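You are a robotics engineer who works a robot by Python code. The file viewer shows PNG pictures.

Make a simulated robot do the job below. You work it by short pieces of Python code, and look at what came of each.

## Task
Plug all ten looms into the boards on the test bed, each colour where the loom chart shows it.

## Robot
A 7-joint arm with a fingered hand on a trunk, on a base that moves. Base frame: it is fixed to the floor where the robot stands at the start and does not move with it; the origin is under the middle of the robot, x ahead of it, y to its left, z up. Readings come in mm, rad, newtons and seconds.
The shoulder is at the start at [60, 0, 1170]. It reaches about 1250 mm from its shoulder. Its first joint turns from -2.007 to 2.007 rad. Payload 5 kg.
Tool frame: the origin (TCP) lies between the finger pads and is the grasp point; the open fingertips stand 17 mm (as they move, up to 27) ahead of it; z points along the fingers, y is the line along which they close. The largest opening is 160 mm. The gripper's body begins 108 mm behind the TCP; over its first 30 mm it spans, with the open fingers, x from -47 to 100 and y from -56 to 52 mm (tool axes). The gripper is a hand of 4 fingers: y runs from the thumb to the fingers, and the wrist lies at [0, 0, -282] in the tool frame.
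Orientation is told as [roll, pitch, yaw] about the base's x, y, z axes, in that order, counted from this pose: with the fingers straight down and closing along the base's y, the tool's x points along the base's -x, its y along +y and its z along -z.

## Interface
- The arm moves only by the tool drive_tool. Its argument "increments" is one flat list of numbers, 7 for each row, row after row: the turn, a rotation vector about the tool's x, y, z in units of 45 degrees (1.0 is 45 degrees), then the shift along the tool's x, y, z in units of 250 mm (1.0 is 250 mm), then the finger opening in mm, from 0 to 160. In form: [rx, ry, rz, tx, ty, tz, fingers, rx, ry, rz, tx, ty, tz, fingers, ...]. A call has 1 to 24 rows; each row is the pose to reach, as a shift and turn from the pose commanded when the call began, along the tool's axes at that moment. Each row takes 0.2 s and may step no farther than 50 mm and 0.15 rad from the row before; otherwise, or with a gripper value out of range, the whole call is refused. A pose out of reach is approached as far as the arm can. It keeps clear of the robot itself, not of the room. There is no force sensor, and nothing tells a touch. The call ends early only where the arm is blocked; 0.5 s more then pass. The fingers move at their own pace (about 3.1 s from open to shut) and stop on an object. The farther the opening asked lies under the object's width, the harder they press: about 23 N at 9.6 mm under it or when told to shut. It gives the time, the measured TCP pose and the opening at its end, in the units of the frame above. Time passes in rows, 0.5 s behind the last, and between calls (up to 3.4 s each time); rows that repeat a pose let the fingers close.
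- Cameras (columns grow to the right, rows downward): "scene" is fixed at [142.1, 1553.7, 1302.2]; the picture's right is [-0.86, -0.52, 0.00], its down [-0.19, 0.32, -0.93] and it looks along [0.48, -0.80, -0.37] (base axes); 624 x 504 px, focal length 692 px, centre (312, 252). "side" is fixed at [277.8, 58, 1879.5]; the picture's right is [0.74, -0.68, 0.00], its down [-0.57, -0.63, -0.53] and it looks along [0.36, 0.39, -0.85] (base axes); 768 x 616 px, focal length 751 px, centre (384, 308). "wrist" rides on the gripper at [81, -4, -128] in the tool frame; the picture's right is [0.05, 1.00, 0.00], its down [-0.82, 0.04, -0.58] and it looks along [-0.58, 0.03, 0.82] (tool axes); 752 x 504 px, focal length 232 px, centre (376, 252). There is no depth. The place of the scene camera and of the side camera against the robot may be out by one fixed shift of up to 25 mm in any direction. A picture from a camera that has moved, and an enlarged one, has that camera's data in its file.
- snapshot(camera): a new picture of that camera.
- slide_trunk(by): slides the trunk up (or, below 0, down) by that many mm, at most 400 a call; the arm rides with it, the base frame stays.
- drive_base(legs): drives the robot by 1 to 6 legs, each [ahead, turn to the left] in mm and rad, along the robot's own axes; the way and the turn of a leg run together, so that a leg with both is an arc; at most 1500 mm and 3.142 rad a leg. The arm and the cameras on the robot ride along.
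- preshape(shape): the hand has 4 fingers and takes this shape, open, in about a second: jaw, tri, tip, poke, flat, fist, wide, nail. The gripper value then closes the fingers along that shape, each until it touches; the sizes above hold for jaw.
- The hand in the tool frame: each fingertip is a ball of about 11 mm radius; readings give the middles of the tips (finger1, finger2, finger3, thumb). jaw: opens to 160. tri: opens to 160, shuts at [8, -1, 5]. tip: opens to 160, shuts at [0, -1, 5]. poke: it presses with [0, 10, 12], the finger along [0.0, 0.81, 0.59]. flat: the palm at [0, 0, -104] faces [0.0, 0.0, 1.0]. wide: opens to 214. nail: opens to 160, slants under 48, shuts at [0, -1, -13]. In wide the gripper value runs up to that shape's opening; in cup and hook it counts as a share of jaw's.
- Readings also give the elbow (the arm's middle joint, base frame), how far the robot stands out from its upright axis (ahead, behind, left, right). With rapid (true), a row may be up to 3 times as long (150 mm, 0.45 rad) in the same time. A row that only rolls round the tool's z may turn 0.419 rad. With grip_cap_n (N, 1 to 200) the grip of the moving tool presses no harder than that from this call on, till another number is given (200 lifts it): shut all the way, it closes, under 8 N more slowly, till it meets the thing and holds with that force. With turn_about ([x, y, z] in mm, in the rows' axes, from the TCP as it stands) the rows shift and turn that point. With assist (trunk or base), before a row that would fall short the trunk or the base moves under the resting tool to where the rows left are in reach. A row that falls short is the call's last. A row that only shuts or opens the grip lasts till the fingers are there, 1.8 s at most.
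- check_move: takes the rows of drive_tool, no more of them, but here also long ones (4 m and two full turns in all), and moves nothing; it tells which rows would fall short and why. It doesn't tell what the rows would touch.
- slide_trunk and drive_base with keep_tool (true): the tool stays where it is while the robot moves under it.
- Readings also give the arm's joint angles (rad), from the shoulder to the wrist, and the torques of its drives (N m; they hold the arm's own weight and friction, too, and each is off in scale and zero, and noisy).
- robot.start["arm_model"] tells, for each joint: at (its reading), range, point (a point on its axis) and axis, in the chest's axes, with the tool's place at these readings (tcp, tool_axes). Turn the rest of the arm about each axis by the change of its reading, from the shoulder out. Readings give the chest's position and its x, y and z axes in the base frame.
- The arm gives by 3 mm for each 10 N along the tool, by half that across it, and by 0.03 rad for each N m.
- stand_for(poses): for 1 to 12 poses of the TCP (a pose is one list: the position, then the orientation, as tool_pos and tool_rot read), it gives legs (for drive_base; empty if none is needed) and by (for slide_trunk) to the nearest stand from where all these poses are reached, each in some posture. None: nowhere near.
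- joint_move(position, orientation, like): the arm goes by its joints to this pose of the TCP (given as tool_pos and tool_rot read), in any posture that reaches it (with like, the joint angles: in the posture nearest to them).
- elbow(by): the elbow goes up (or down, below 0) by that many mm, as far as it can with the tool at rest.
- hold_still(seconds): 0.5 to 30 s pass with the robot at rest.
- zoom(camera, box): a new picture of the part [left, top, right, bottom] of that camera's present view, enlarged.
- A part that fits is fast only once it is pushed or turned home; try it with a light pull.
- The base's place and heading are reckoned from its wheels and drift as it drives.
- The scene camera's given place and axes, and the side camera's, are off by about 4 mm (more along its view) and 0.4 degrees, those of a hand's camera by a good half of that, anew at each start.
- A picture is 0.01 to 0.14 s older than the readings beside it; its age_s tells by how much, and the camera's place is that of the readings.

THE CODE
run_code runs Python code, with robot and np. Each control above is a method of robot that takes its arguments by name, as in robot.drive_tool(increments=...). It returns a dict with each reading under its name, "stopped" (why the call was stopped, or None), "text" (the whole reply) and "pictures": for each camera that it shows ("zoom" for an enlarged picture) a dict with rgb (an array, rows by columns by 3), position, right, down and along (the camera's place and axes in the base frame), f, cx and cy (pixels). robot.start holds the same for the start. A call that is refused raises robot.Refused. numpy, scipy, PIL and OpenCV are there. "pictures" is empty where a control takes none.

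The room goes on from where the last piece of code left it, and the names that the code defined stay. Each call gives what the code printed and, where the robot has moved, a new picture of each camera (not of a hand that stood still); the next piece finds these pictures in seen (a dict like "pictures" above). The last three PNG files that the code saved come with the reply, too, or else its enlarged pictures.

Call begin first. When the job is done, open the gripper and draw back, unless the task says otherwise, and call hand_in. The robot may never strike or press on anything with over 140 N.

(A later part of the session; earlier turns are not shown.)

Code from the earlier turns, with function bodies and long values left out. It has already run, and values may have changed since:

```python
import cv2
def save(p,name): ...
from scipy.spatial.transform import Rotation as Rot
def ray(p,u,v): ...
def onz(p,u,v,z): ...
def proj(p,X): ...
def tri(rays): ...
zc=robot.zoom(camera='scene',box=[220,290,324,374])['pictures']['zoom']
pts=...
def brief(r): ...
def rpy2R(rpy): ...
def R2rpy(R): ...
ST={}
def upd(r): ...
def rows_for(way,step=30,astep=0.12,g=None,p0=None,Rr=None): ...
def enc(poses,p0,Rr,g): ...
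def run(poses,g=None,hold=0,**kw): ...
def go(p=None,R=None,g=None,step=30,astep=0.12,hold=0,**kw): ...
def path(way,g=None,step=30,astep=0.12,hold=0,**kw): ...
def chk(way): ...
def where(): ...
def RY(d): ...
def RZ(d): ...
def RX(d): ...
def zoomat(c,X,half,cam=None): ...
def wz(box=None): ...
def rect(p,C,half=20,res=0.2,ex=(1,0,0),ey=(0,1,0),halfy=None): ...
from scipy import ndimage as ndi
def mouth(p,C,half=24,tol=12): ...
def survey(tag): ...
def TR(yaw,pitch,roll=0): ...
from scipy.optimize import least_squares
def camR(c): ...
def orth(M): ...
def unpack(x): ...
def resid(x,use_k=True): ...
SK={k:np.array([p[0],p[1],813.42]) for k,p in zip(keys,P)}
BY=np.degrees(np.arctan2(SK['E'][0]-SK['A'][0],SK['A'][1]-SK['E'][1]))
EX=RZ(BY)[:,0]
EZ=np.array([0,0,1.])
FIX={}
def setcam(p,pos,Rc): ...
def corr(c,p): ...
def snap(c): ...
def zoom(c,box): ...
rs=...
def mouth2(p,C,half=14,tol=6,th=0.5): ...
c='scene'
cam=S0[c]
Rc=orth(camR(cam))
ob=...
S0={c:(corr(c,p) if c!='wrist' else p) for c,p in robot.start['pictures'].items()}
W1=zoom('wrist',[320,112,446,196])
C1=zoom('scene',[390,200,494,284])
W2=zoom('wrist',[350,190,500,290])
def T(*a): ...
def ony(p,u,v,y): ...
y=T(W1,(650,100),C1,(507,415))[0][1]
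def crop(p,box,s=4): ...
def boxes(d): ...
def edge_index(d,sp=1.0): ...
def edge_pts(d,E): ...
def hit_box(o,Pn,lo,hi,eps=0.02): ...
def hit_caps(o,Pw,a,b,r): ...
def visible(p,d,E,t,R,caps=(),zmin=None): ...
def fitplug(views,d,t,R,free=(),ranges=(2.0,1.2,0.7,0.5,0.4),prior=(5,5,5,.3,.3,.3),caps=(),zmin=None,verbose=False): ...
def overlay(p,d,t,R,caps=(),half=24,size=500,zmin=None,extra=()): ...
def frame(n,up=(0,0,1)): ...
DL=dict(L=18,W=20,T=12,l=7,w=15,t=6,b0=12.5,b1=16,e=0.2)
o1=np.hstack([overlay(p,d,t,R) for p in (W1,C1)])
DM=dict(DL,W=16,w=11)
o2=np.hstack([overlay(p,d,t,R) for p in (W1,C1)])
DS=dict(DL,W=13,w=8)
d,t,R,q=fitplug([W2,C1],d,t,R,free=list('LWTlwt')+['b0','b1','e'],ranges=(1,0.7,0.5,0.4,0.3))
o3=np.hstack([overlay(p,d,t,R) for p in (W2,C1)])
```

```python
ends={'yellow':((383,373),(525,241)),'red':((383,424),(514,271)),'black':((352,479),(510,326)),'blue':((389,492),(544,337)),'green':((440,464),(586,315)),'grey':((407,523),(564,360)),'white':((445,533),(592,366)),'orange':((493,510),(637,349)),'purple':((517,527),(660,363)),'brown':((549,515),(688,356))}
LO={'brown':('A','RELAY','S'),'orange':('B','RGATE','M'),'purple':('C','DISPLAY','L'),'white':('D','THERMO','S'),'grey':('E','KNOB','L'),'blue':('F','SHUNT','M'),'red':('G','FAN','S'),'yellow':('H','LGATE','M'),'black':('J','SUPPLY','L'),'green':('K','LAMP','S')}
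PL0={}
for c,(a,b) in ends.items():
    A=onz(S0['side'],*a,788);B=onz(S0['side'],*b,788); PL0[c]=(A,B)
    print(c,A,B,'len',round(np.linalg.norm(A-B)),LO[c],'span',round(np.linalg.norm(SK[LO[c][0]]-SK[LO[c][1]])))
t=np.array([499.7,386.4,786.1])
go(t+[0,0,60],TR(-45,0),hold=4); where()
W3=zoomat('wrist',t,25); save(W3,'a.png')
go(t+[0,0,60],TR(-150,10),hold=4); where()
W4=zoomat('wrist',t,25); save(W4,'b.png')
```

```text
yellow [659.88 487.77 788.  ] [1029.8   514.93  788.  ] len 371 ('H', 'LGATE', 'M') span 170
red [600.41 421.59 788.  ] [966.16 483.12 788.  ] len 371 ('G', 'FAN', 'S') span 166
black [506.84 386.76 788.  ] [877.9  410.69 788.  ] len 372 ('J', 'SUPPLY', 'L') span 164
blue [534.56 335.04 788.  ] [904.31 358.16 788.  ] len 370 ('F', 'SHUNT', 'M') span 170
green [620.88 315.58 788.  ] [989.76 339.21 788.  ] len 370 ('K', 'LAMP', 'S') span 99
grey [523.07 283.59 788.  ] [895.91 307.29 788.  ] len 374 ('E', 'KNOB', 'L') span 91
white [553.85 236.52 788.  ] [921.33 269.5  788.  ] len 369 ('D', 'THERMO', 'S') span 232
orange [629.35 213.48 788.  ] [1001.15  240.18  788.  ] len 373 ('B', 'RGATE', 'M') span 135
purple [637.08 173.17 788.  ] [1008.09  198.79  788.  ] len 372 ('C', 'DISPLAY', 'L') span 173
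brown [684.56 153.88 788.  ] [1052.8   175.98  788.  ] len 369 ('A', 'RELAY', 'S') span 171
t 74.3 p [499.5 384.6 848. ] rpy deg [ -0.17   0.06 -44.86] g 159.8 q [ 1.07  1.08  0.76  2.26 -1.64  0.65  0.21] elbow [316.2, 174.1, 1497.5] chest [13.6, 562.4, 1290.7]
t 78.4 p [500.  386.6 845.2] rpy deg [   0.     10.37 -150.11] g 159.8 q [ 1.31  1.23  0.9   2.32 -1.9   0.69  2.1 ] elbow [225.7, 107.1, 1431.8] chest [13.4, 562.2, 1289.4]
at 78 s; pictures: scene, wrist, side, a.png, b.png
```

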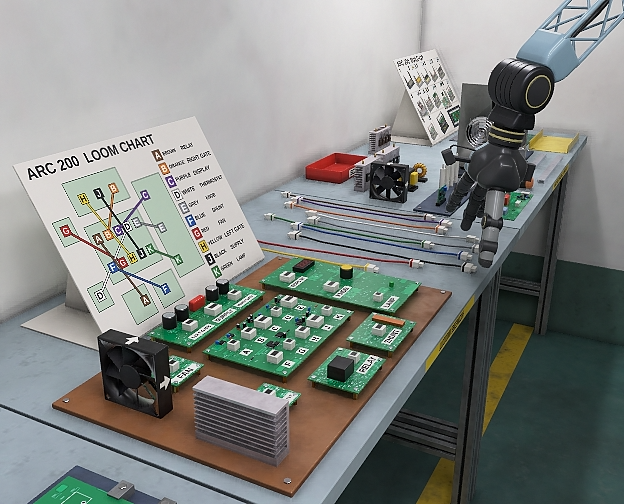

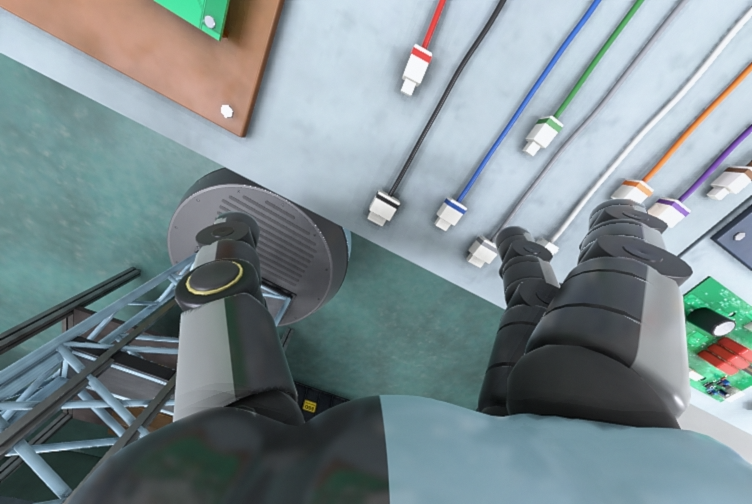

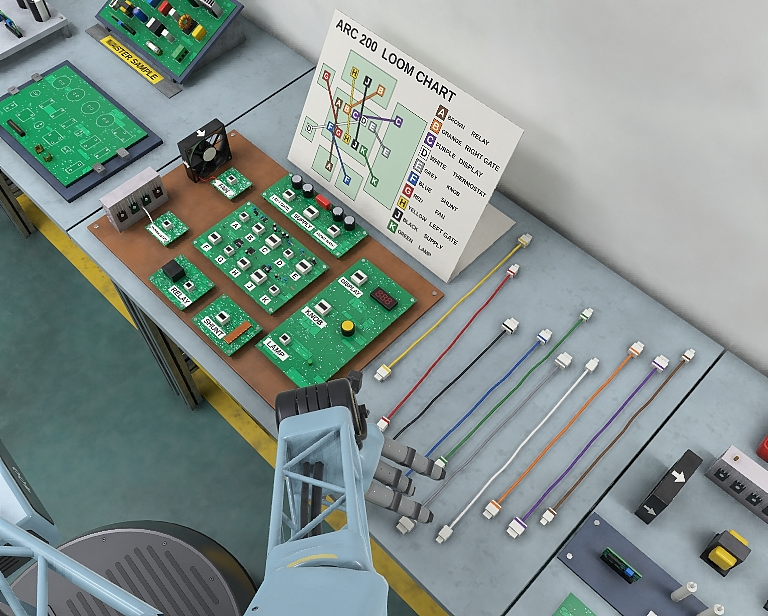

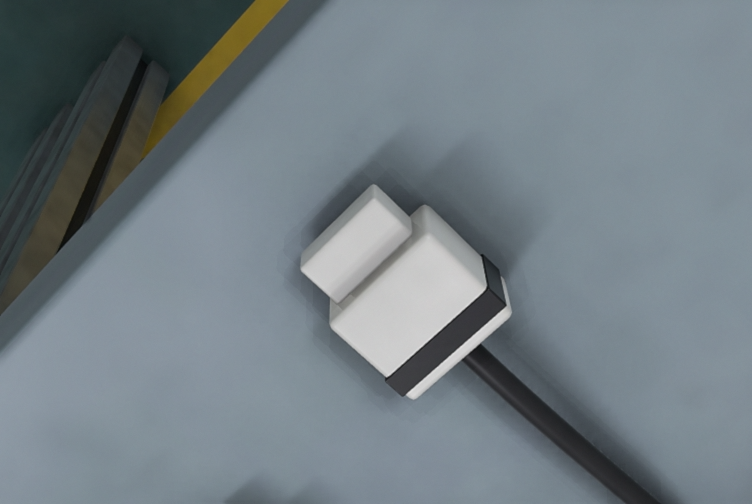

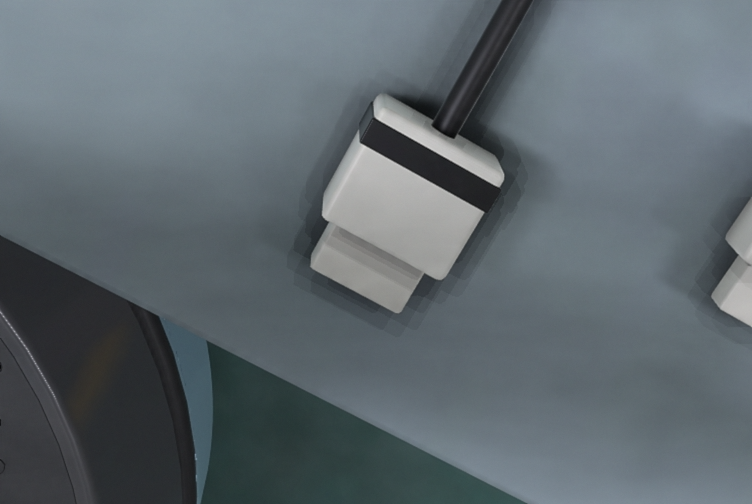

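```python
RAD=np.array([0.8,0.4,0.0])
def edge_pts_v(d,E,o):
    """edge points with rounding, seen from o (plug frame)"""
    P=edge_pts(d,E); ax=E[:,1].astype(int); n=len(E)
    S=np.where(E[:,2:5]>0.5,1.,-1.); S[np.arange(n),ax]=0
    e=np.eye(3)[ax]; nr=np.cross(e,P-o); nr/=np.linalg.norm(nr,axis=1)[:,None]
    nr*=np.sign((nr*S).sum(1)+1e-9)[:,None]
    r=RAD[E[:,0].astype(int)][:,None]
    return P-r*S+r*nr
def fitplug(views,d,t,R,free=(),ranges=(2.0,1.2,0.7,0.5,0.35),prior=(5,5,5,.3,.3,.3),caps=(),zmin=None,voff=0.4,anchor=None):
    d=dict(d); E=edge_index(d); t00,R00=(t.copy(),R.copy()) if anchor is None else anchor; prior=np.array(prior,float)
    ims=[cv2.GaussianBlur(p['rgb'].astype(np.float32),(0,0),0.8) for p in views]
    nv=len(views); OF=np.zeros((nv,3)); nf=len(free)
    vo=np.broadcast_to(np.array(voff if nv>1 else 1e-3,float),(nv,))
    def pw(p,dd,Ei,tt,RR): return tt+edge_pts_v(dd,Ei,RR.T@(p['position']-tt))@RR.T
    for rg in ranges:
        M=[]
        for iv,(p,im) in enumerate(zip(views,ims)):
            v,sil=visible(p,d,E,t+OF[iv],R,caps,zmin)
            band=(E[:,0]==2)
            v&=(sil|(band&(E[:,1]!=0)))
            Ei=E[v]
            if len(Ei)==0: continue
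            Pw=pw(p,d,Ei,t+OF[iv],R); uv=proj(p,Pw); tg=proj(p,Pw+R.T[Ei[:,1].astype(int)]*0.5)-uv
            sc=p['f']/((Pw-p['position'])@p['along']); ln=np.linalg.norm(tg,axis=1); tg/=ln[:,None]; nr=np.c_[-tg[:,1],tg[:,0]]
            ss=np.linspace(-rg,rg,41); du=0.75
            def samp(off):
                Q=(uv[:,None,:]+nr[:,None,:]*(ss[None,:,None]*sc[:,None,None]+off)-0.5).astype(np.float32)
                return cv2.remap(im,Q[...,0],Q[...,1],cv2.INTER_LINEAR)
            G=np.linalg.norm(samp(du)-samp(-du),axis=2)
            j=(G*np.exp(-0.5*(ss/rg/0.9)**2)).argmax(1); g=G[np.arange(len(j)),j]
            ok=(g>9)&(j>0)&(j<40)
            wgt=np.minimum(g/40,1)*np.minimum(ln/sc/0.5*1.5,1)
            M.append((p,Ei[ok],(uv+nr*(ss[j]*sc)[:,None])[ok],nr[ok],sc[ok],wgt[ok],ok.mean(),iv))
        def app(x):
            dd=dict(d)
            for i,k in enumerate(free): dd[k]=d[k]+x[6+i]
            return dd,t+R@x[:3],R@Rot.from_rotvec(x[3:6]).as_matrix(),OF+x[6+nf:].reshape(nv,3)
        sg=max(0.06,rg/5)
        def rs(x):
            dd,tt,RR,of=app(x); out=[]
            for p,Ei,tu,nr,sc,wg,_,iv in M:
                e=((proj(p,pw(p,dd,Ei,tt+of[iv],RR))-tu)*nr).sum(1)/sc/sg
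                out.append(np.sign(e)*np.sqrt(np.log1p(e*e))*wg*0.6)
            out.append(np.r_[R00.T@(tt-t00),Rot.from_matrix(R00.T@RR).as_rotvec()]/prior); out.append((of/vo[:,None]).ravel())
            return np.concatenate(out)
        s=least_squares(rs,np.zeros(6+nf+3*nv),x_scale=[1,1,1,.1,.1,.1]+[1]*nf+list(np.repeat(vo,3)),max_nfev=25)
        d,t,R,OF=app(s.x)
    err=[np.abs(((proj(p,pw(p,d,Ei,t+OF[iv],R))-tu)*nr).sum(1)/sc) for p,Ei,tu,nr,sc,wg,_,iv in M]
    q=[round(float((e<0.15).mean()*m[6]),2) if len(e) else 0 for e,m in zip(err,M)]
    ST['OF']=OF
    return d,t,R,q
DL=dict(L=18,W=20,T=12,l=8,w=15,t=6,b0=12.2,b1=16.2,e=0.2)
V=[W1,C1,W3,W4]
d,t,R,q=fitplug(V,DL,np.array([500,386.5,786.]),frame((-1,-0.07,0)),voff=0.7)
d,t,R,q=fitplug(V,d,t,R,free=list('LWTlwt')+['b0','b1'],ranges=(1,1,0.7,0.5,0.4,0.3),voff=0.7)
print({k:round(float(v),2) for k,v in d.items()},t,R,q,ST['OF']); 
o=[overlay(p,d,t+of,R,size=420,half=20) for p,of in zip(V,ST['OF'])]; save(np.vstack([np.hstack(o[:2]),np.hstack(o[2:])]),'a.png'); DL=d
for D_,VV,t0_ in ((dict(DL,W=16.3,w=11.3),[W1,C1],[528.3,334.2,786.1]),(dict(DL,W=12.6,w=7.6),[W2,C1],[592.6,420.1,786.2])):
    d,t,R,q=fitplug(VV,D_,np.array(t0_),frame((-1,-0.1,0)),voff=0.7)
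    d,t,R,q=fitplug(VV,d,t,R,free=list('WwTt'),ranges=(0.7,0.5,0.4,0.3),voff=0.7)
    print({k:round(float(v),2) for k,v in d.items()},t,R,q,ST['OF']); 
```

```text
{'L': 17.88, 'W': 20.15, 'T': 11.49, 'l': 8.06, 'w': 15.21, 't': 5.56, 'b0': 12.01, 'b1': 15.9, 'e': 0.2} [500.8  386.23 786.21] [[-1.    0.06 -0.01]
 [-0.06 -1.   -0.  ]
 [-0.01 -0.    1.  ]] [0.95, 0.94, 0.91, 0.99] [[ 0.16  0.35 -0.5 ]
 [-0.6  -0.1  -0.12]
 [-0.24 -0.45  0.52]
 [ 0.68  0.21  0.11]]
{'L': 17.88, 'W': 16.57, 'T': 11.44, 'l': 8.06, 'w': 11.58, 't': 5.57, 'b0': 12.01, 'b1': 15.9, 'e': 0.2} [527.79 334.03 785.69] [[-1.    0.06 -0.01]
 [-0.06 -1.    0.  ]
 [-0.01  0.    1.  ]] [1.0, 0.92] [[ 0.38  0.22 -0.43]
 [-0.38 -0.22  0.43]]
{'L': 17.88, 'W': 12.86, 'T': 11.35, 'l': 8.06, 'w': 8.01, 't': 5.45, 'b0': 12.01, 'b1': 15.9, 'e': 0.2} [592.81 420.13 785.98] [[-0.99  0.17 -0.01]
 [-0.17 -0.98  0.02]
 [-0.    0.02  1.  ]] [0.94, 0.98] [[ 0.27  0.2  -0.17]
 [-0.26 -0.2   0.16]]
at 78 s; pictures: a.png
```

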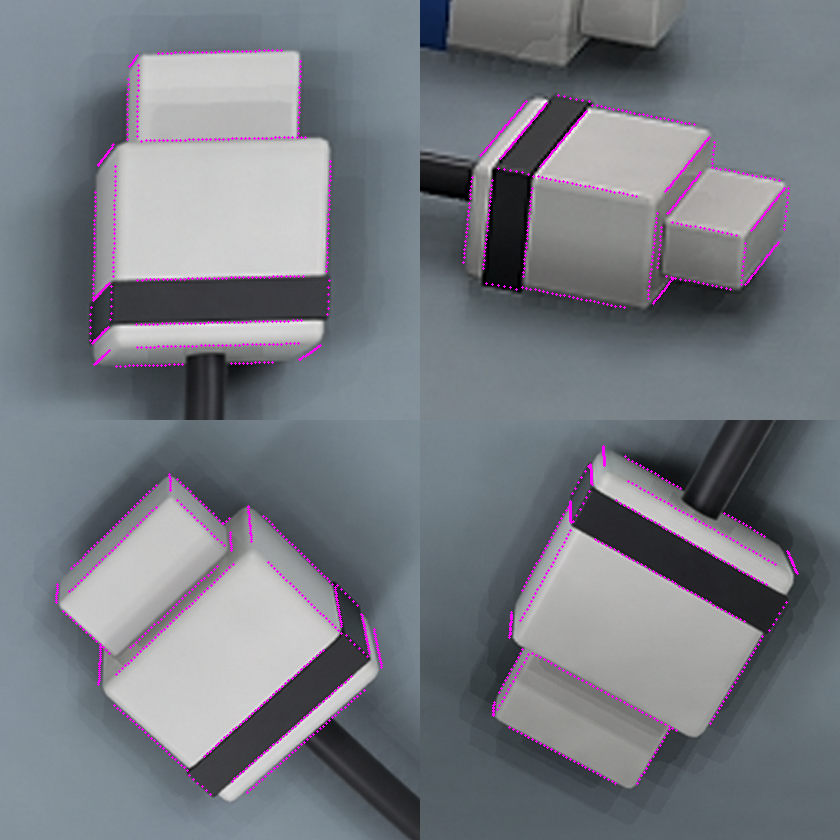

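```python
BASE=dict(L=17.9,T=11.5,l=8.05,t=5.55,b0=12.0,b1=15.9,e=0.2)
DIM={'L':dict(BASE,W=20.15,w=15.2),'M':dict(BASE,W=16.55,w=11.6),'S':dict(BASE,W=12.95,w=8.0)}
ZT=780.2
way=[((560,400,950),None),((560,700,1060),None),((450,1040,1080),TR(-149,0))]
print(chk(way)); path(way,g=18,step=45,hold=4); where()
def toolrect(p,C,ex,ey,half,halfy,res=0.2):
    Rt=ST['R']; return rect(p,ST['p']+Rt@np.array(C,float),half,res,Rt@np.array(ex,float),Rt@np.array(ey,float),halfy)[0]
go(None,TR(-149,0,-20),hold=3); where(); print(ST['r']['fingertips'])
z1=zoomat('scene',ST['p'],45); save(z1,'a.png')
z2=zoomat('scene',ST['p']+ST['R']@[20,0,-80],150); save(z2,'b.png'); HP2=(z1,z2,ST['p'].copy(),ST['R'].copy())
```

```text
every row is in reach
fingertips at the last pose, as now bent (base frame): [[538.0, 948.0, 1095.0], [495.0, 962.0, 1073.0], [487.0, 917.0, 1095.0], [400.0, 1119.0, 1076.0]]
t 83.7 p [ 448.  1039.1 1080.3] rpy deg [   0.29   -0.17 -149.03] g 20.2 q [-0.04  1.02  1.28  1.95 -1.12  1.14  2.82] elbow [503.5, 617.2, 1538.3] chest [13.8, 562.1, 1288.2]
t 85.0 p [ 449.3 1039.1 1079.8] rpy deg [ -20.17    0.23 -148.74] g 20.2 q [ 0.18  1.16  1.39  2.03 -1.11  0.91  2.69] elbow [531.5, 514.0, 1484.2] chest [13.4, 561.8, 1288.9]
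[[30.1, 124.2, -14.6], [0.5, 19.5, 5.8], [-29.3, 124.0, -15.4], [0.4, -22.7, 4.3]]
at 85 s; pictures: scene, wrist, side, a.png, b.png
```

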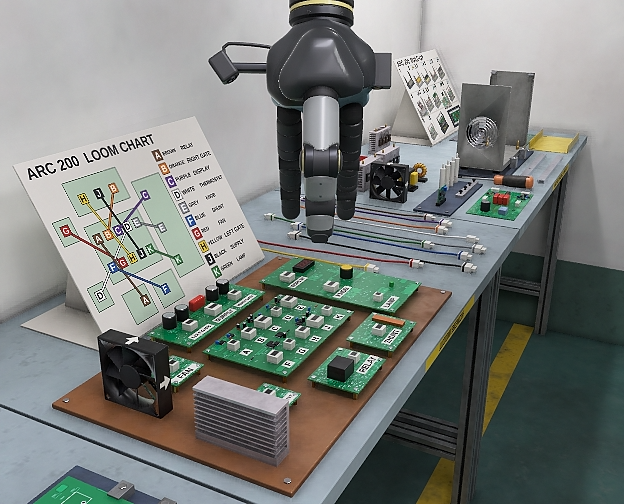

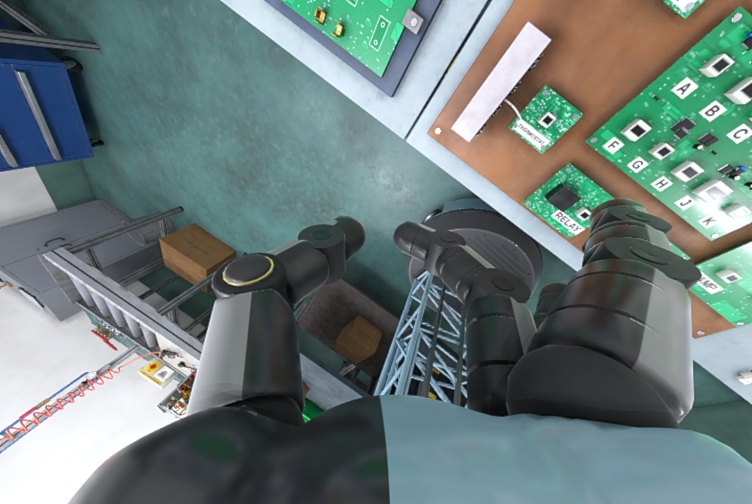

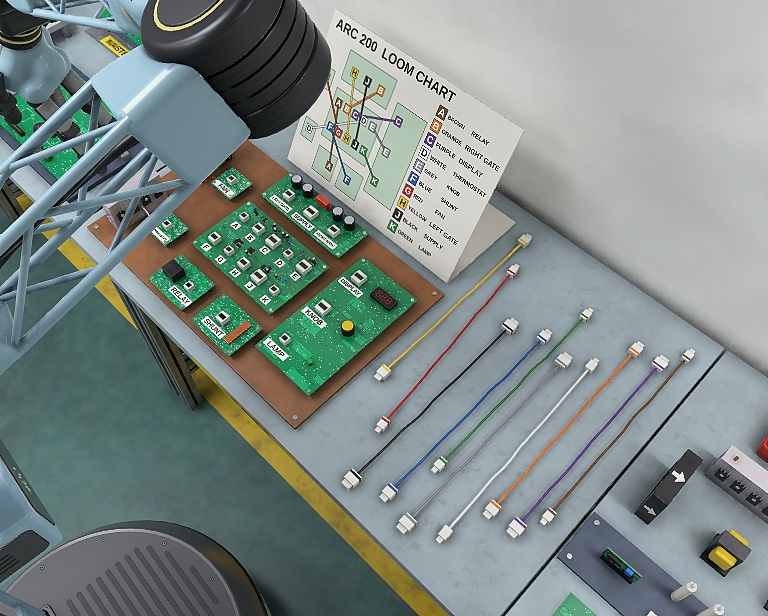

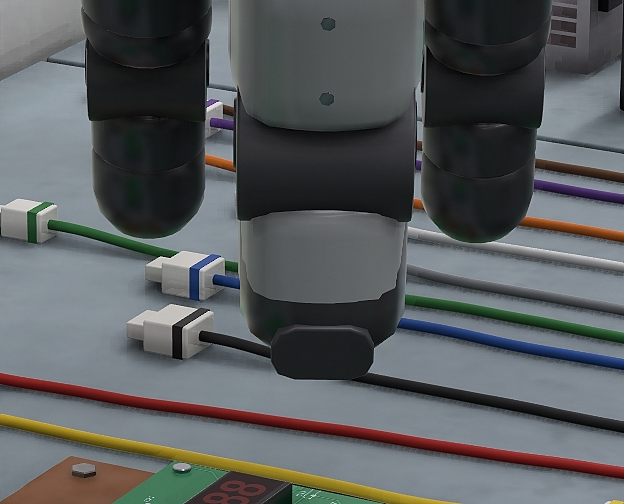

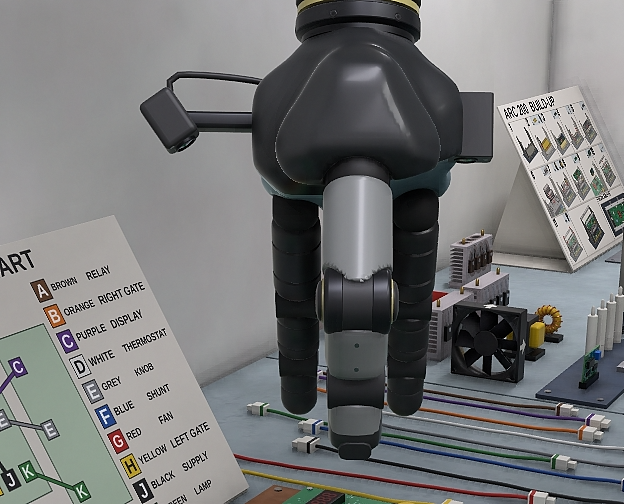

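```python
go(None,TR(-149,0)); path([((600,700,1060),TR(-149,0)),((640,400,980),TR(-180,-10))],step=45,hold=2); where()
a1=zoom('side',[80,110,280,270]); a2=zoom('scene',[80,310,310,495]); a3=zoom('side',[250,160,450,320]); 
save(a1,'a.png'); save(a2,'b.png'); save(a3,'c.png')
```

```text
t 90.2 p [638.7 396.9 980.2] rpy deg [  0.    -9.91 179.79] g 20.2 q [ 1.02  1.12  1.1   1.88 -1.12  1.16  2.17] elbow [344.1, 189.4, 1488.3] chest [14.1, 561.5, 1289.4]
at 90 s; pictures: scene, wrist, side, a.png, b.png, c.png
```

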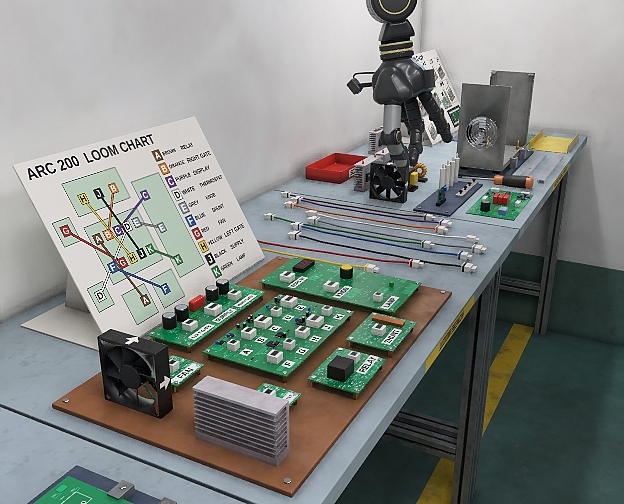

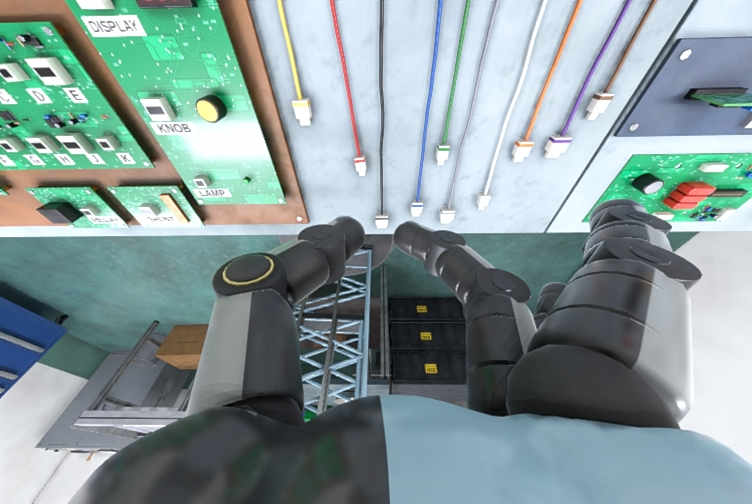

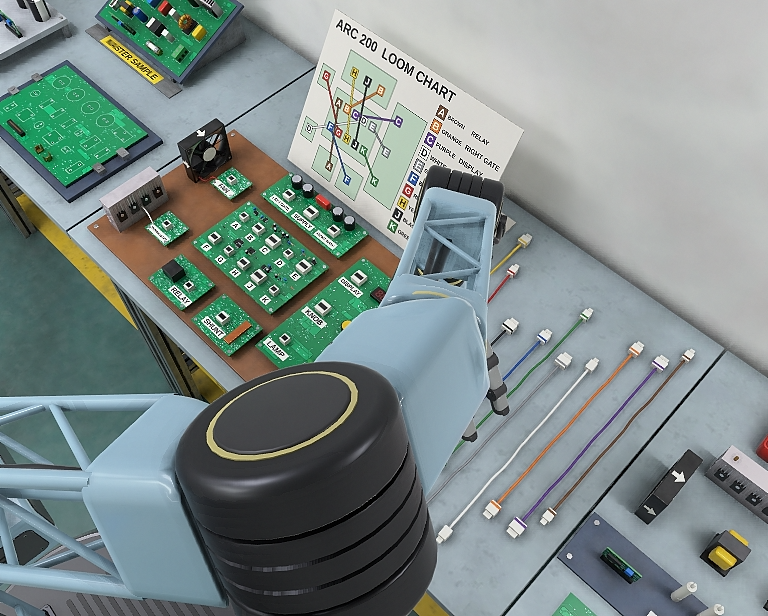

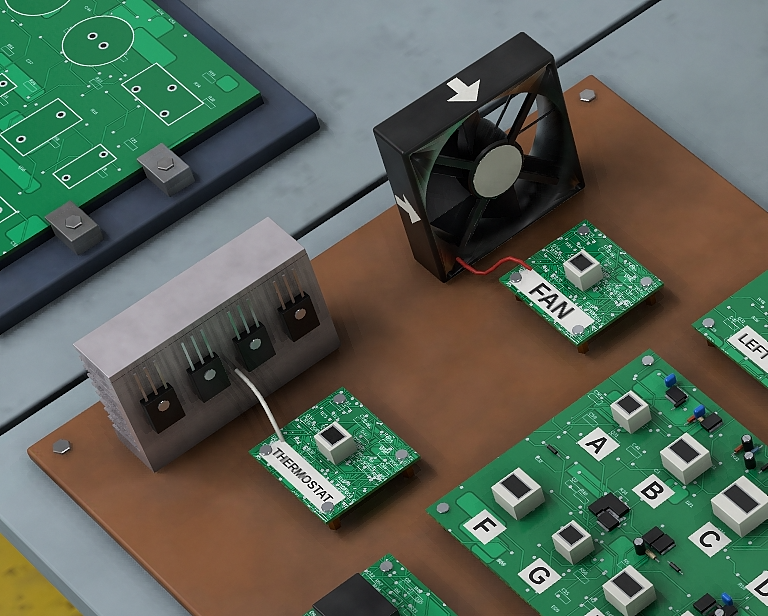

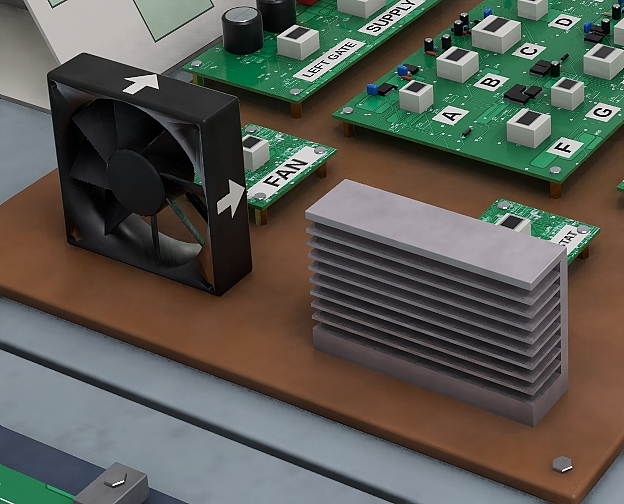

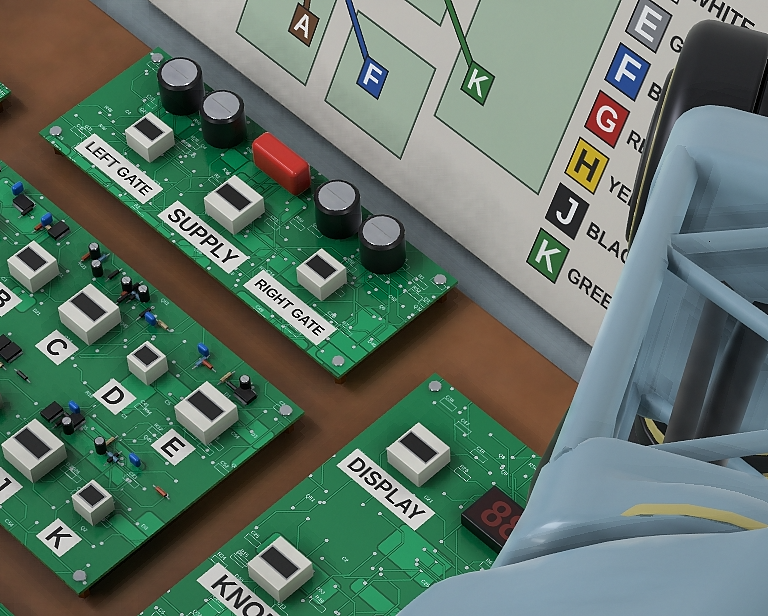

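```python
B0=np.array([SK['C'][0],SK['C'][1],0]); RB=RZ(BY)
def tob(X): return (np.asarray(X,float)-B0)@RB
def fromb(X): return B0+np.asarray(X,float)@RB.T
def TB(n,*a):
    X,e=T(*a); print(n,X,'bed',tob(X),np.round(e[0],1))
TB('fan top far left',a1,(523,32),a2,(48,73)); TB('fan top near right',a1,(408,158),a2,(238,96)); TB('fan bot near right',a1,(444,281),a2,(251,269))
TB('hs top far left',a1,(269,217),a2,(306,211)); TB('hs top near right',a1,(111,377),a2,(567,248)); TB('hs bot',a1,(156,472),a2,(568,388))
TB('cap1',a3,(180,72),a2,(240,14)); TB('main bolt A',a1,(647,360),a2,(348,110)); TB('main bolt F',a1,(443,508),a2,(555,169)); TB('bed bolt',a1,(62,446),a2,(562,463))
s,c=S0['side'],S0['scene']
TB('relay',s,(173,266),c,(340,361)); TB('knob',s,(348,326),c,(346,267)); TB('display',s,(384,297),c,(302,264)); TB('chart tl',s,(335,8),c,(13,166)); TB('chart tr',s,(524,130),c,(194,117)); TB('chart br',s,(447,282),c,(264,257))
TB('loose fan',s,(677,470),c,(390,166)); TB('redcap',s,(323,200),c,(197,298))
for k in SK: print(k,tob(SK[k])[:2],end='; ')
print()
for n,uv,z in [('bed nr',(296,428),790),('bed fr',(445,294),790),('bed nl',(87,227),790),('disp nl',(257,346),803.5),('disp nr',(307,394),803.5),('disp fr',(415,299),803.5),('disp fl',(363,259),803.5),('main nl',(193,242),803.5),('main fr',(329,268),803.5),('sup nl',(260,196),803.5),('sup fr',(368,234),803.5),('relay nl',(149,279),803.5),('relay fr',(215,286),803.5),('shunt nl',(192,319),803.5),('shunt fr',(262,328),803.5),('table edge',(450,614),780),('table edge2',(120,290),780),('table back',(724,349),780),('chart bl',(288,159),780),('chart foot',(516,222),780),('loosefan a',(633,512),780),('loosefan b',(650,525),780),('loosefan c',(690,478),780),('plate',(556,556),785),('plate2',(594,512),785),('hs2',(706,476),785)]:
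    X=onz(s,*uv,z); print(n,X[:2],tob(X)[:2])
```

```text
fan top far left [ 753.27 1055.95  879.34] bed [ 86.01 245.93 879.34] 0.0
fan top near right [ 666.05 1025.34  878.25] bed [ -2.99 221.01 878.25] 0.8
fan bot near right [ 665.13 1027.92  789.75] bed [ -3.75 223.64 789.75] 0.1
hs top far left [ 602.79 1056.56  857.66] bed [-64.11 256.23 857.66] 0.1
hs top near right [ 495.79 1021.27  857.34] bed [-173.16  227.91  857.34] 0.6
hs bot [ 495.65 1021.21  787.95] bed [-173.31  227.86  787.95] 0.3
cap1 [800.02 882.74 822.14] bed [121.52  70.07 822.14] 0.2
main bolt A [704.35 908.7  803.53] bed [ 27.71 102.14 803.53] 0.0
main bolt F [581.08 900.38 803.51] bed [-95.84 101.78 803.51] 0.2
bed bolt [ 470.62 1063.45  789.77] bed [-195.57  271.62  789.77] 0.0
relay [516.87 866.92 823.95] bed [-162.07   72.52  823.95] 0.8
knob [664.47 577.8  820.47] bed [ -33.38 -225.51  820.47] 0.7
display [750.5  585.6  809.84] bed [  52.96 -223.27  809.84] 0.6
chart tl [ 985.14  974.18 1044.85] bed [ 312.14  149.4  1044.85] 0.9
chart tr [1012.07  555.35 1043.85] bed [ 312.04 -270.3  1043.85] 0.1
chart br [862.91 546.24 786.12] bed [ 162.6  -269.78  786.12] 0.1
loose fan [828.53  69.11 870.11] bed [  97.57 -743.71  870.11] 5.2
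redcap [804.43 811.98 819.94] bed [121.37  -0.82 819.94] 0.5
A [-0.   79.96]; B [ 0.   39.98]; C [0. 0.]; D [ -0.   -39.97]; E [ -0.   -79.95]; F [-67.96  79.96]; G [-67.96  39.99]; H [-67.97   0.01]; J [-67.97 -39.97]; K [-67.96 -79.95]; RELAY [-163.84   29.97]; SHUNT [-163.92  -59.98]; LAMP [-118.92 -164.91]; KNOB [ -33.99 -164.86]; DISPLAY [  50.95 -164.88]; RGATE [ 90.9  -59.94]; SUPPLY [90.94  0.01]; LGATE [90.93 59.97]; FAN [ 40.96 164.89]; THERMO [-108.92  164.93]; 
bed nr [495.22 506.16] [-206.9 -286.1]
bed fr [840.78 529.03] [ 139.42 -285.52]
bed nl [ 456.87 1072.24] [-208.72  281.28]
disp nl [534.78 656.14] [-157.76 -138.97]
disp nr [541.16 534.19] [-159.25 -261.09]
disp fr [788.96 550.13] [  89.06 -261.13]
disp fl [778.45 672.19] [  86.43 -138.65]
main nl [577.84 903.21] [-98.89 104.81]
main fr [721.72 697.28] [  31.43 -109.96]
sup nl [731.17 909.08] [ 54.5  100.79]
sup fr [821.51 707.86] [ 131.71 -105.83]
relay nl [475.99 887.4 ] [-201.54   95.58]
relay fr [552.21 799.14] [-131.16    2.61]
shunt nl [485.25 770.22] [-199.85  -21.95]
shunt fr [561.49 678.04] [-129.7  -118.84]
table edge [483.6  154.42] [-241.15 -636.36]
table edge2 [429.77 919.36] [-245.61  130.46]
table back [1113.88  144.63] [ 387.2  -686.72]
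chart bl [839.14 966.81] [165.97 151.45]
chart foot [1055.67  559.22] [ 355.81 -269.24]
loosefan a [782.52  74.9 ] [  52.03 -734.96]
loosefan b [785.62  46.42] [  53.29 -763.59]
loosefan c [887.62  49.78] [ 155.29 -766.8 ]
plate [648.78 108.56] [ -79.26 -692.77]
plate2 [737.89 113.03] [   9.95 -694.04]
hs2 [905.29  35.67] [ 172.02 -782.02]
at 90 s; pictures: none, as the robot has not moved
```

```python
ENV={ # bed axes: x0,x1,y0,y1,z0,z1
'table':(-243,390,-1500,1500,740,780.2),'bed':(-209,141,-286,284,780,788.2),
'dispb':(-160,90,-261,-138,798,803.3),'mainb':(-101,33,-110,108,798,803.3),'supb':(54,133,-106,102,798,803.3),'relb':(-202,-129,0,97,798,803.3),'shb':(-202,-129,-119,-20,798,803.3),
'fanb':(12,66,135,195,798,803.3),'thb':(-138,-84,135,195,798,803.3),
'fan':(-5,88,221,248,788,880),'hs':(-174,-63,227,257,788,858),'relay':(-177,-147,58,88,803,824),'knob':(-45,-22,-237,-214,803,821),'disp':(42,64,-245,-201,803,811),
'caps':(111,132,-81,81,803,823),'shunt':(-190,-138,-104,-90,803,809),'mid':(-50,-30,-70,60,803,810),'far':(12,30,-90,90,803,810),'led':(-124,-114,-230,-220,803,810),
'loosefan':(50,157,-768,-733,780,875),'plate':(-82,12,-1000,-692,780,790),'hs2':(170,260,-1000,-780,780,850),'posts':(-70,0,-1000,-760,780,870),'wall':(400,500,-1500,1500,700,2000)}
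SZ={}
for c,(a,b,s_) in LO.items(): SZ[a]=s_; SZ[b]=s_
for k in SK:
    b=tob(SK[k]); hw={'L':11,'M':9,'S':6.5}[SZ[k]]; hx={'L':9,'M':8,'S':6}[SZ[k]]
    ENV['s'+k]=(b[0]-hx,b[0]+hx,b[1]-hw,b[1]+hw,803,813.4)
DONE={}
def handcaps(g):
    h=g/2; A=np.array
    C={'ftip':(A([0,h+9.6,6.3]),A([0,h+29,-10.3]),9.9),'fj':(A([-2,h+29,-10.3]),A([2,h+29,-10.3]),11),'fmid':(A([0,h+29,-10.3]),A([0,h+44,-49]),11),'fprox':(A([0,h+44,-49]),A([0,40,-105]),13),
    'ttip':(A([0,-h-11.5,4]),A([0,-h-23.5,-16.7]),11.7),'tj':(A([-3,-h-23.5,-16.7]),A([3,-h-23.5,-16.7]),13),'tmid':(A([0,-h-23.5,-16.7]),A([0,-h-47.5,-51]),13),'tprox':(A([0,-h-47.5,-51]),A([0,-38,-105]),17),
    'tnail':(A([-6.5,-h-15,17.2]),A([6.5,-h-15,17.2]),1.),'fnail':(A([-5.3,h+8,17.3]),A([5.3,h+8,17.3]),1.),
    'cam':(A([85,-5,-131]),A([95,-5,-146]),13),'camarm':(A([50,-5,-142]),A([90,-5,-142]),7),'box':(A([-54,-15,-145]),A([-54,15,-145]),14),'box2':(A([-54,-15,-160]),A([-54,15,-160]),14),
    'wrist':(A([0,0,-190]),A([0,0,-290]),52),'wrist2':(A([0,0,-282]),A([0,0,-283]),75)}
    for sx in (-30,30):
        C['sp%d'%sx]=(A([sx,124.5,-15]),A([sx,88,-58]),10.3); C['spp%d'%sx]=(A([sx,88,-58]),A([sx,42,-105]),13); C['spn%d'%sx]=(A([sx-5,137,-11]),A([sx+5,137,-11]),1.5)
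    for sx in (-25,25): C['palm%d'%sx]=(A([sx,-32,-131]),A([sx,32,-131]),26)
    return C
def handpts(g):
    P=[];r=[];N=[]
    for k,(a,b,rr) in handcaps(g).items():
        for s in np.linspace(0,1,max(2,int(np.linalg.norm(b-a)/max(0.35*rr,3))+1)): P.append(a+(b-a)*s);r.append(rr);N.append(k)
    return np.array(P),np.array(r),np.array(N)
def clear(p,R,g,top=6,skip=(),extra=None,show=True):
    P,r,N=handpts(g); Pb=tob(p+P@R.T); out=[]
    env=dict(ENV)
    for k in DONE:
        b=tob(SK[k]); hw=DIM[SZ[k]]['W']/2; env['p'+k]=(b[0]-5.75,b[0]+5.75,b[1]-hw,b[1]+hw,813,831.4)
    if extra: env.update(extra)
    for k,e in env.items():
        if k in skip: continue
        lo=np.array(e[0::2]);hi=np.array(e[1::2]); q=np.maximum(lo-Pb,Pb-hi)
        d=np.linalg.norm(np.maximum(q,0),axis=1)+np.minimum(q.max(1),0)-r
        for nm in set(N[d<max(d.min()+3,4)]): out.append((round(float(d[N==nm].min()),1),k,str(nm)))
    # chart: slanted sheet
    u=np.array([149.4,258.0]);u/=np.linalg.norm(u); rel=Pb[:,[0,2]]-[162.6,786]; al=rel@u; pe=rel@[-u[1],u[0]]
    q=np.c_[np.maximum(-al,al-298),np.maximum(pe,-pe-150),np.maximum(-270-Pb[:,1],Pb[:,1]-151)]
    d=np.linalg.norm(np.maximum(q,0),axis=1)+np.minimum(q.max(1),0)-r; out.append((round(float(d.min()),1),'chart',str(N[d.argmin()])))
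    out.sort()
    if show: print(out[:top])
    return out
def gripR(a,delta=0,rho=0,opt=1):
    """tool axes in the plug frame (n,w,t), t = the face that was up"""
    a=np.radians(a); z=np.array([np.sin(a),0,-np.cos(a)]); x=np.array([-np.cos(a),0,-np.sin(a)])*(1 if opt==1 else -1)
    G=np.stack([x,np.cross(z,x),z],1); s=1 if opt==1 else -1
    return RZ(s*delta)@RX(s*rho)@G
PINCH=np.array([0,0,5.])
def pickpose(t,R,G,s=11,h=9.6):
    Rt=R@G; return t+R@[-s,0,h]-Rt@PINCH,Rt
def insR(flip=1):  # plug frame in a socket; flip=1: the gripped face looks to the robot
    n=-EZ; tt=-EX*flip; return np.stack([n,np.cross(tt,n),tt],1)
def plug_from_ends(P,Q,z=786):  # P plug centre, Q a point on its cable side
    n=(P-Q)*[1,1,0]; R=frame(n); t=P+R[:,0]*6; t[2]=z; return t,R
def show(views,d,t,R,name='a.png',size=450,half=22,caps=(),extra=()):
    save(np.hstack([overlay(p,d,t,R,size=size,half=half,caps=caps,extra=extra) for p in views]),name)
t,R=plug_from_ends(*PL0['grey'])
G=gripR(42,5,2); p,Rt=pickpose(t,R,G); clear(p,Rt,32)
for k in ('KNOB','E'):
    p2,R2=pickpose(SK[k],insR(),G); clear(p2,R2,20)
print(chk([(p+[0,0,50],Rt),(p,Rt),(p+[0,0,100],Rt),(p2+[0,0,80],R2),(p2,R2)]))
go(p+[0,0,45],Rt,g=34,hold=4); where()
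w=zoomat('wrist',t,30); c=zoomat('scene',t,30)
d,t,R,q=fitplug([w,c],DIM['L'],t,R,ranges=(4,3,2,1.2,0.7,0.4),voff=0.6); print(t,R,q,ST['OF']); show([w,c],d,t,R)
```

```text
[(-0.1, 'table', 'tnail'), (2.6, 'table', 'fnail'), (3.5, 'table', 'ttip'), (74.0, 'plate', 'spn30'), (75.4, 'plate', 'sp30'), (134.3, 'posts', 'spn30')]
[(2.7, 'sKNOB', 'ttip'), (4.8, 'sKNOB', 'ftip'), (5.0, 'dispb', 'tnail'), (12.1, 'knob', 'fj'), (12.5, 'knob', 'fmid'), (12.8, 'knob', 'ftip')]
[(2.0, 'knob', 'spn-30'), (2.1, 'knob', 'sp-30'), (2.7, 'sE', 'ttip'), (4.2, 'sD', 'ttip'), (4.8, 'sE', 'ftip'), (5.0, 'mainb', 'tnail')]
every row is in reach
fingertips at the last pose, as now bent (base frame): [[687.0, 606.0, 871.0], [680.0, 706.0, 825.0], [647.0, 600.0, 826.0], [677.0, 748.0, 823.0]]
t 92.8 p [531.3 284.3 846.5] rpy deg [   2.64  -42.06 -172.98] g 35.2 q [ 0.91  1.36  0.81  1.62 -1.11  1.52  1.86] elbow [397.8, 189.2, 1366.5] chest [13.6, 562.6, 1291.6]
[515.97 282.81 786.22] [[-1.    0.05  0.  ]
 [-0.05 -1.   -0.  ]
 [ 0.   -0.    1.  ]] [0.88, 0.9] [[-0.04 -0.07  0.05]
 [ 0.03  0.06 -0.04]]
at 93 s; pictures: scene, wrist, side, a.png
```

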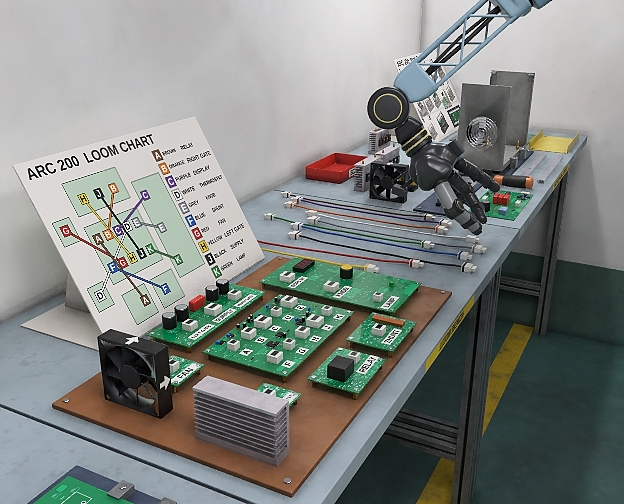

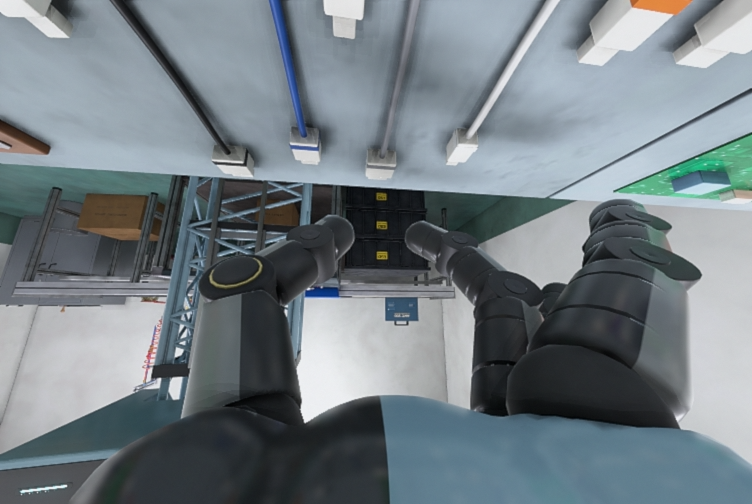

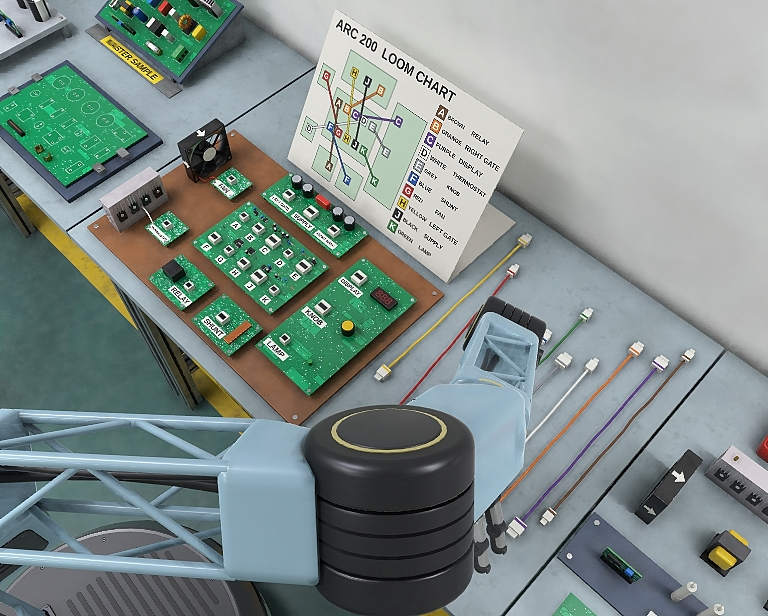

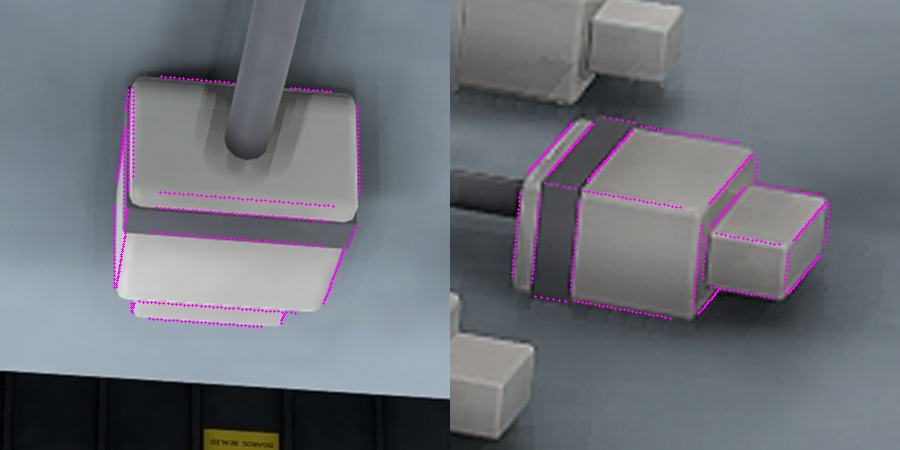

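```python
def fine(p,R,n=2,tol=0.7,**kw):
    for i in range(n):
        if np.linalg.norm(ST['p']-p)<tol and np.linalg.norm(Rot.from_matrix(ST['R'].T@R).as_rotvec())<0.005: break
        go(p,R,hold=1,**kw)
def tips():
    f=np.array(ST['r']['fingertips']); return f
def mycaps():
    f=tips(); T_=lambda v: ST['p']+ST['R']@np.array(v,float)
    return [(T_(f[1]),T_(f[1]+[0,19.5,-16.6]),11.),(T_(f[3]),T_(f[3]+[0,-12,-20.7]),12.7),
            (T_(f[1]+[0,19.5,-16.6]),T_(f[1]+[0,34.6,-55]),13),(T_(f[3]+[0,-12,-20.7]),T_(f[3]+[0,-36,-55]),15)]
R=frame(R[:,0]*[1,1,0]); t[2]=786.0
p,Rt=pickpose(t,R,G)
go(p+[0,0,8],Rt,step=12); fine(p+[0,0,8],Rt); where()
go(p+[0,0,0.5],Rt,step=4,hold=1); where(); print(p,tips())
w=zoomat('wrist',t,45); c=zoomat('scene',t,45); save(w,'a.png'); save(c,'b.png')
```

```text
t 96.2 p [529.6 284.5 806.3] rpy deg [   2.58  -42.17 -173.84] g 35.2 q [ 0.89  1.42  0.78  1.57 -1.13  1.49  1.86] elbow [408.8, 188.9, 1335.2] chest [13.9, 563.1, 1289.3]
t 96.8 p [529.7 283.  799.8] rpy deg [   2.58  -42.17 -173.84] g 35.2 q [ 0.89  1.43  0.77  1.57 -1.13  1.49  1.86] elbow [408.2, 190.3, 1332.1] chest [14.0, 563.1, 1289.3]
[530.25 284.   799.31] [[ 30.1 124.2 -14.6]
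 [  0.3  27.7   5.6]
 [-29.3 124.  -15.4]
 [  0.3 -29.9   4.3]]
at 97 s; pictures: scene, wrist, side, a.png, b.png
```

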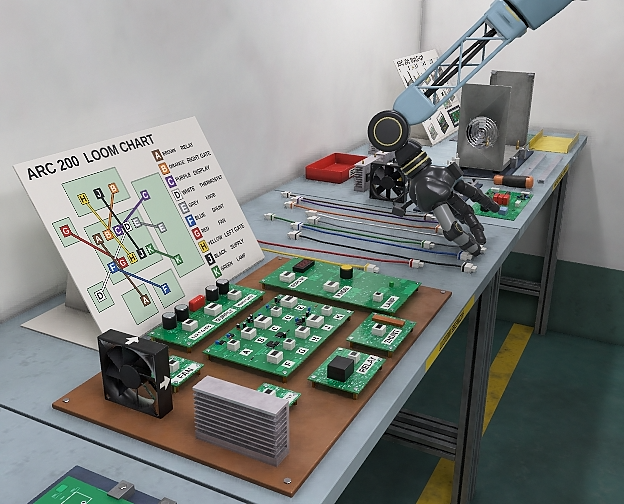

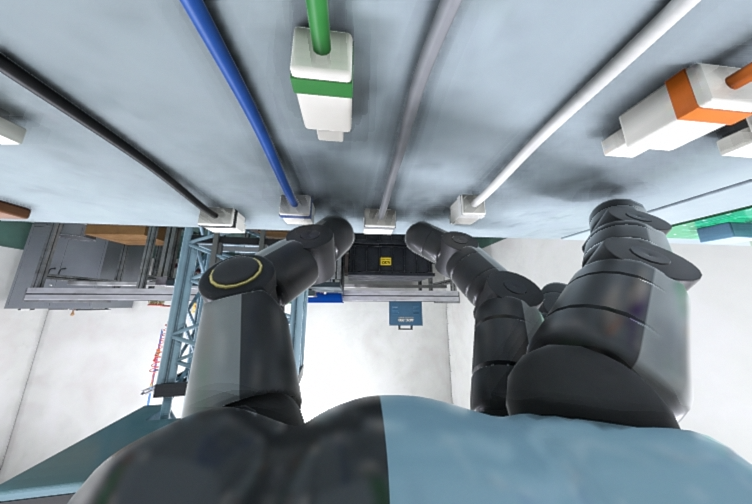

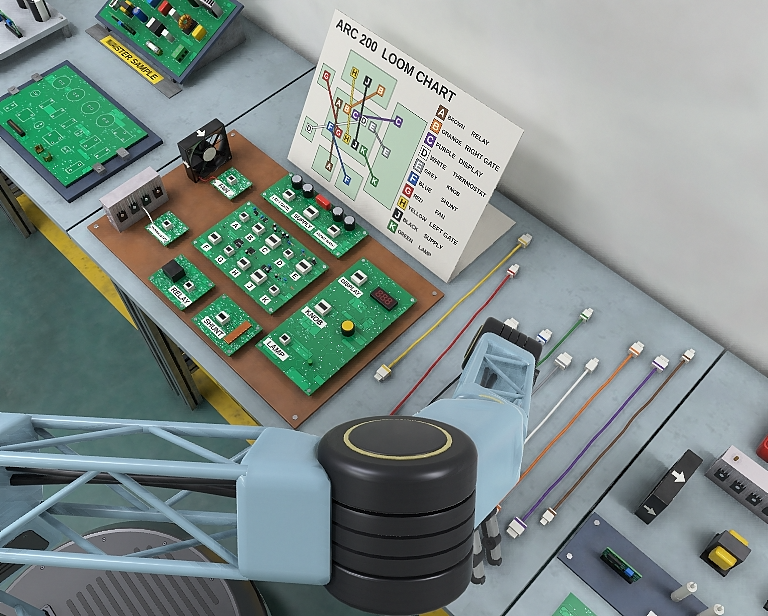

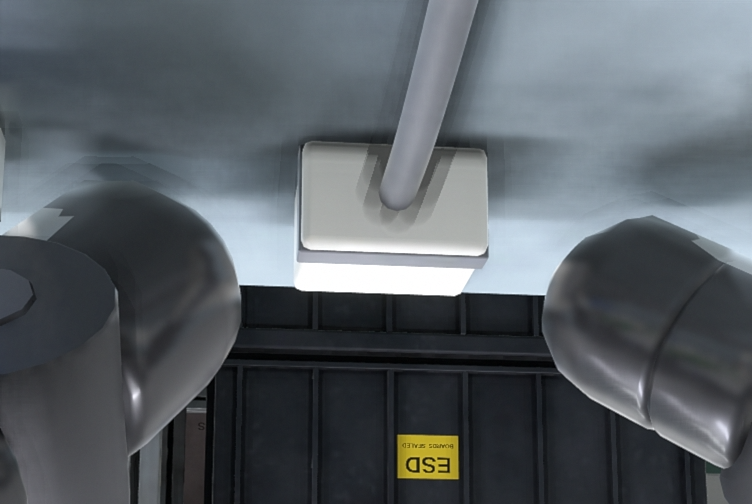

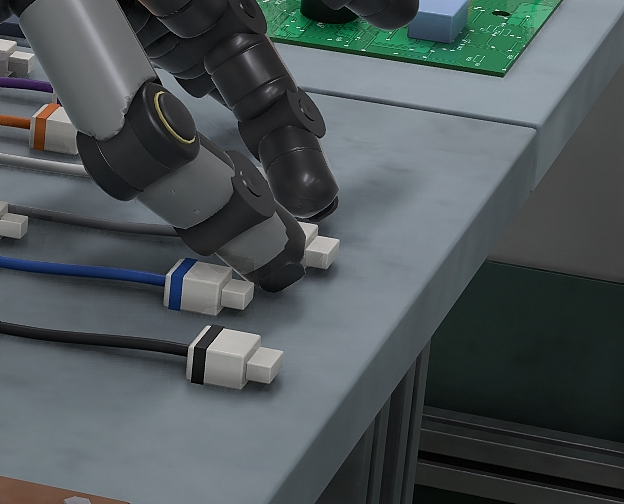

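```python
def nudge(dp,g=None,hold=1,step=4,dR=None,**kw):
    Rn=ST['R'] if dR is None else dR@ST['R']
    return go(ST['p']+np.array(dp,float),Rn,g=g,hold=hold,step=step,**kw)
def tq(): return np.array(ST['r']['joint torques'])
def plug_in_tool(d,t,R,views=None,**kw):
    w=zoomat('wrist',t,30)
    d,t2,R2,q=fitplug([w],d,t,R,caps=mycaps(),**kw)
    return w,t2,R2,q,w['tR'].T@(t2-w['tp']),w['tR'].T@R2
for i in range(5):
    w,t2,R2,q,tt,RR=plug_in_tool(DIM['L'],t,R,prior=(1,3,3,.02,.02,.02))
    print(i,ST['p'],'pinch in plug frame',R.T@Rt@(PINCH-tt),q,tips()[[1,3]].ravel(),tq())
    if i<4: nudge([0,0,-1.0])
```

```text
0 [529.7 283.  799.8] pinch in plug frame [-10.21  -0.13  10.66] [0.78] [  0.3  27.7   5.6   0.3 -29.9   4.3] [ -0.35 -46.92  11.36  -3.58   0.31   1.04   0.11]
1 [530.4 283.  799.9] pinch in plug frame [-11.04  -0.56  10.48] [0.79] [  0.3  27.7   5.6   0.4 -28.9   3.6] [ -0.01 -45.07  10.88  -3.27   0.15   0.47   0.18]
2 [530.5 283.  799.8] pinch in plug frame [-11.19  -0.62  10.39] [0.78] [  0.3  27.7   5.6   0.4 -28.9   3.6] [  0.49 -45.02  10.32  -3.43   0.12   0.32   0.12]
3 [530.8 282.9 799.8] pinch in plug frame [-11.57  -0.56  10.49] [0.8] [  0.3  27.7   5.6   0.4 -28.9   3.6] [  0.12 -42.62   9.55  -3.99  -0.29  -0.69   0.43]
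4 [530.8 282.8 799.5] pinch in plug frame [-11.61  -0.42  10.18] [0.79] [  0.3  27.7   5.6   0.4 -28.9   3.6] [ -0.54 -41.09  10.34  -3.72  -0.48  -1.36   0.47]
at 99 s; pictures: scene, wrist, side, 316_zoom.png, 319_zoom.png, 322_zoom.png
```

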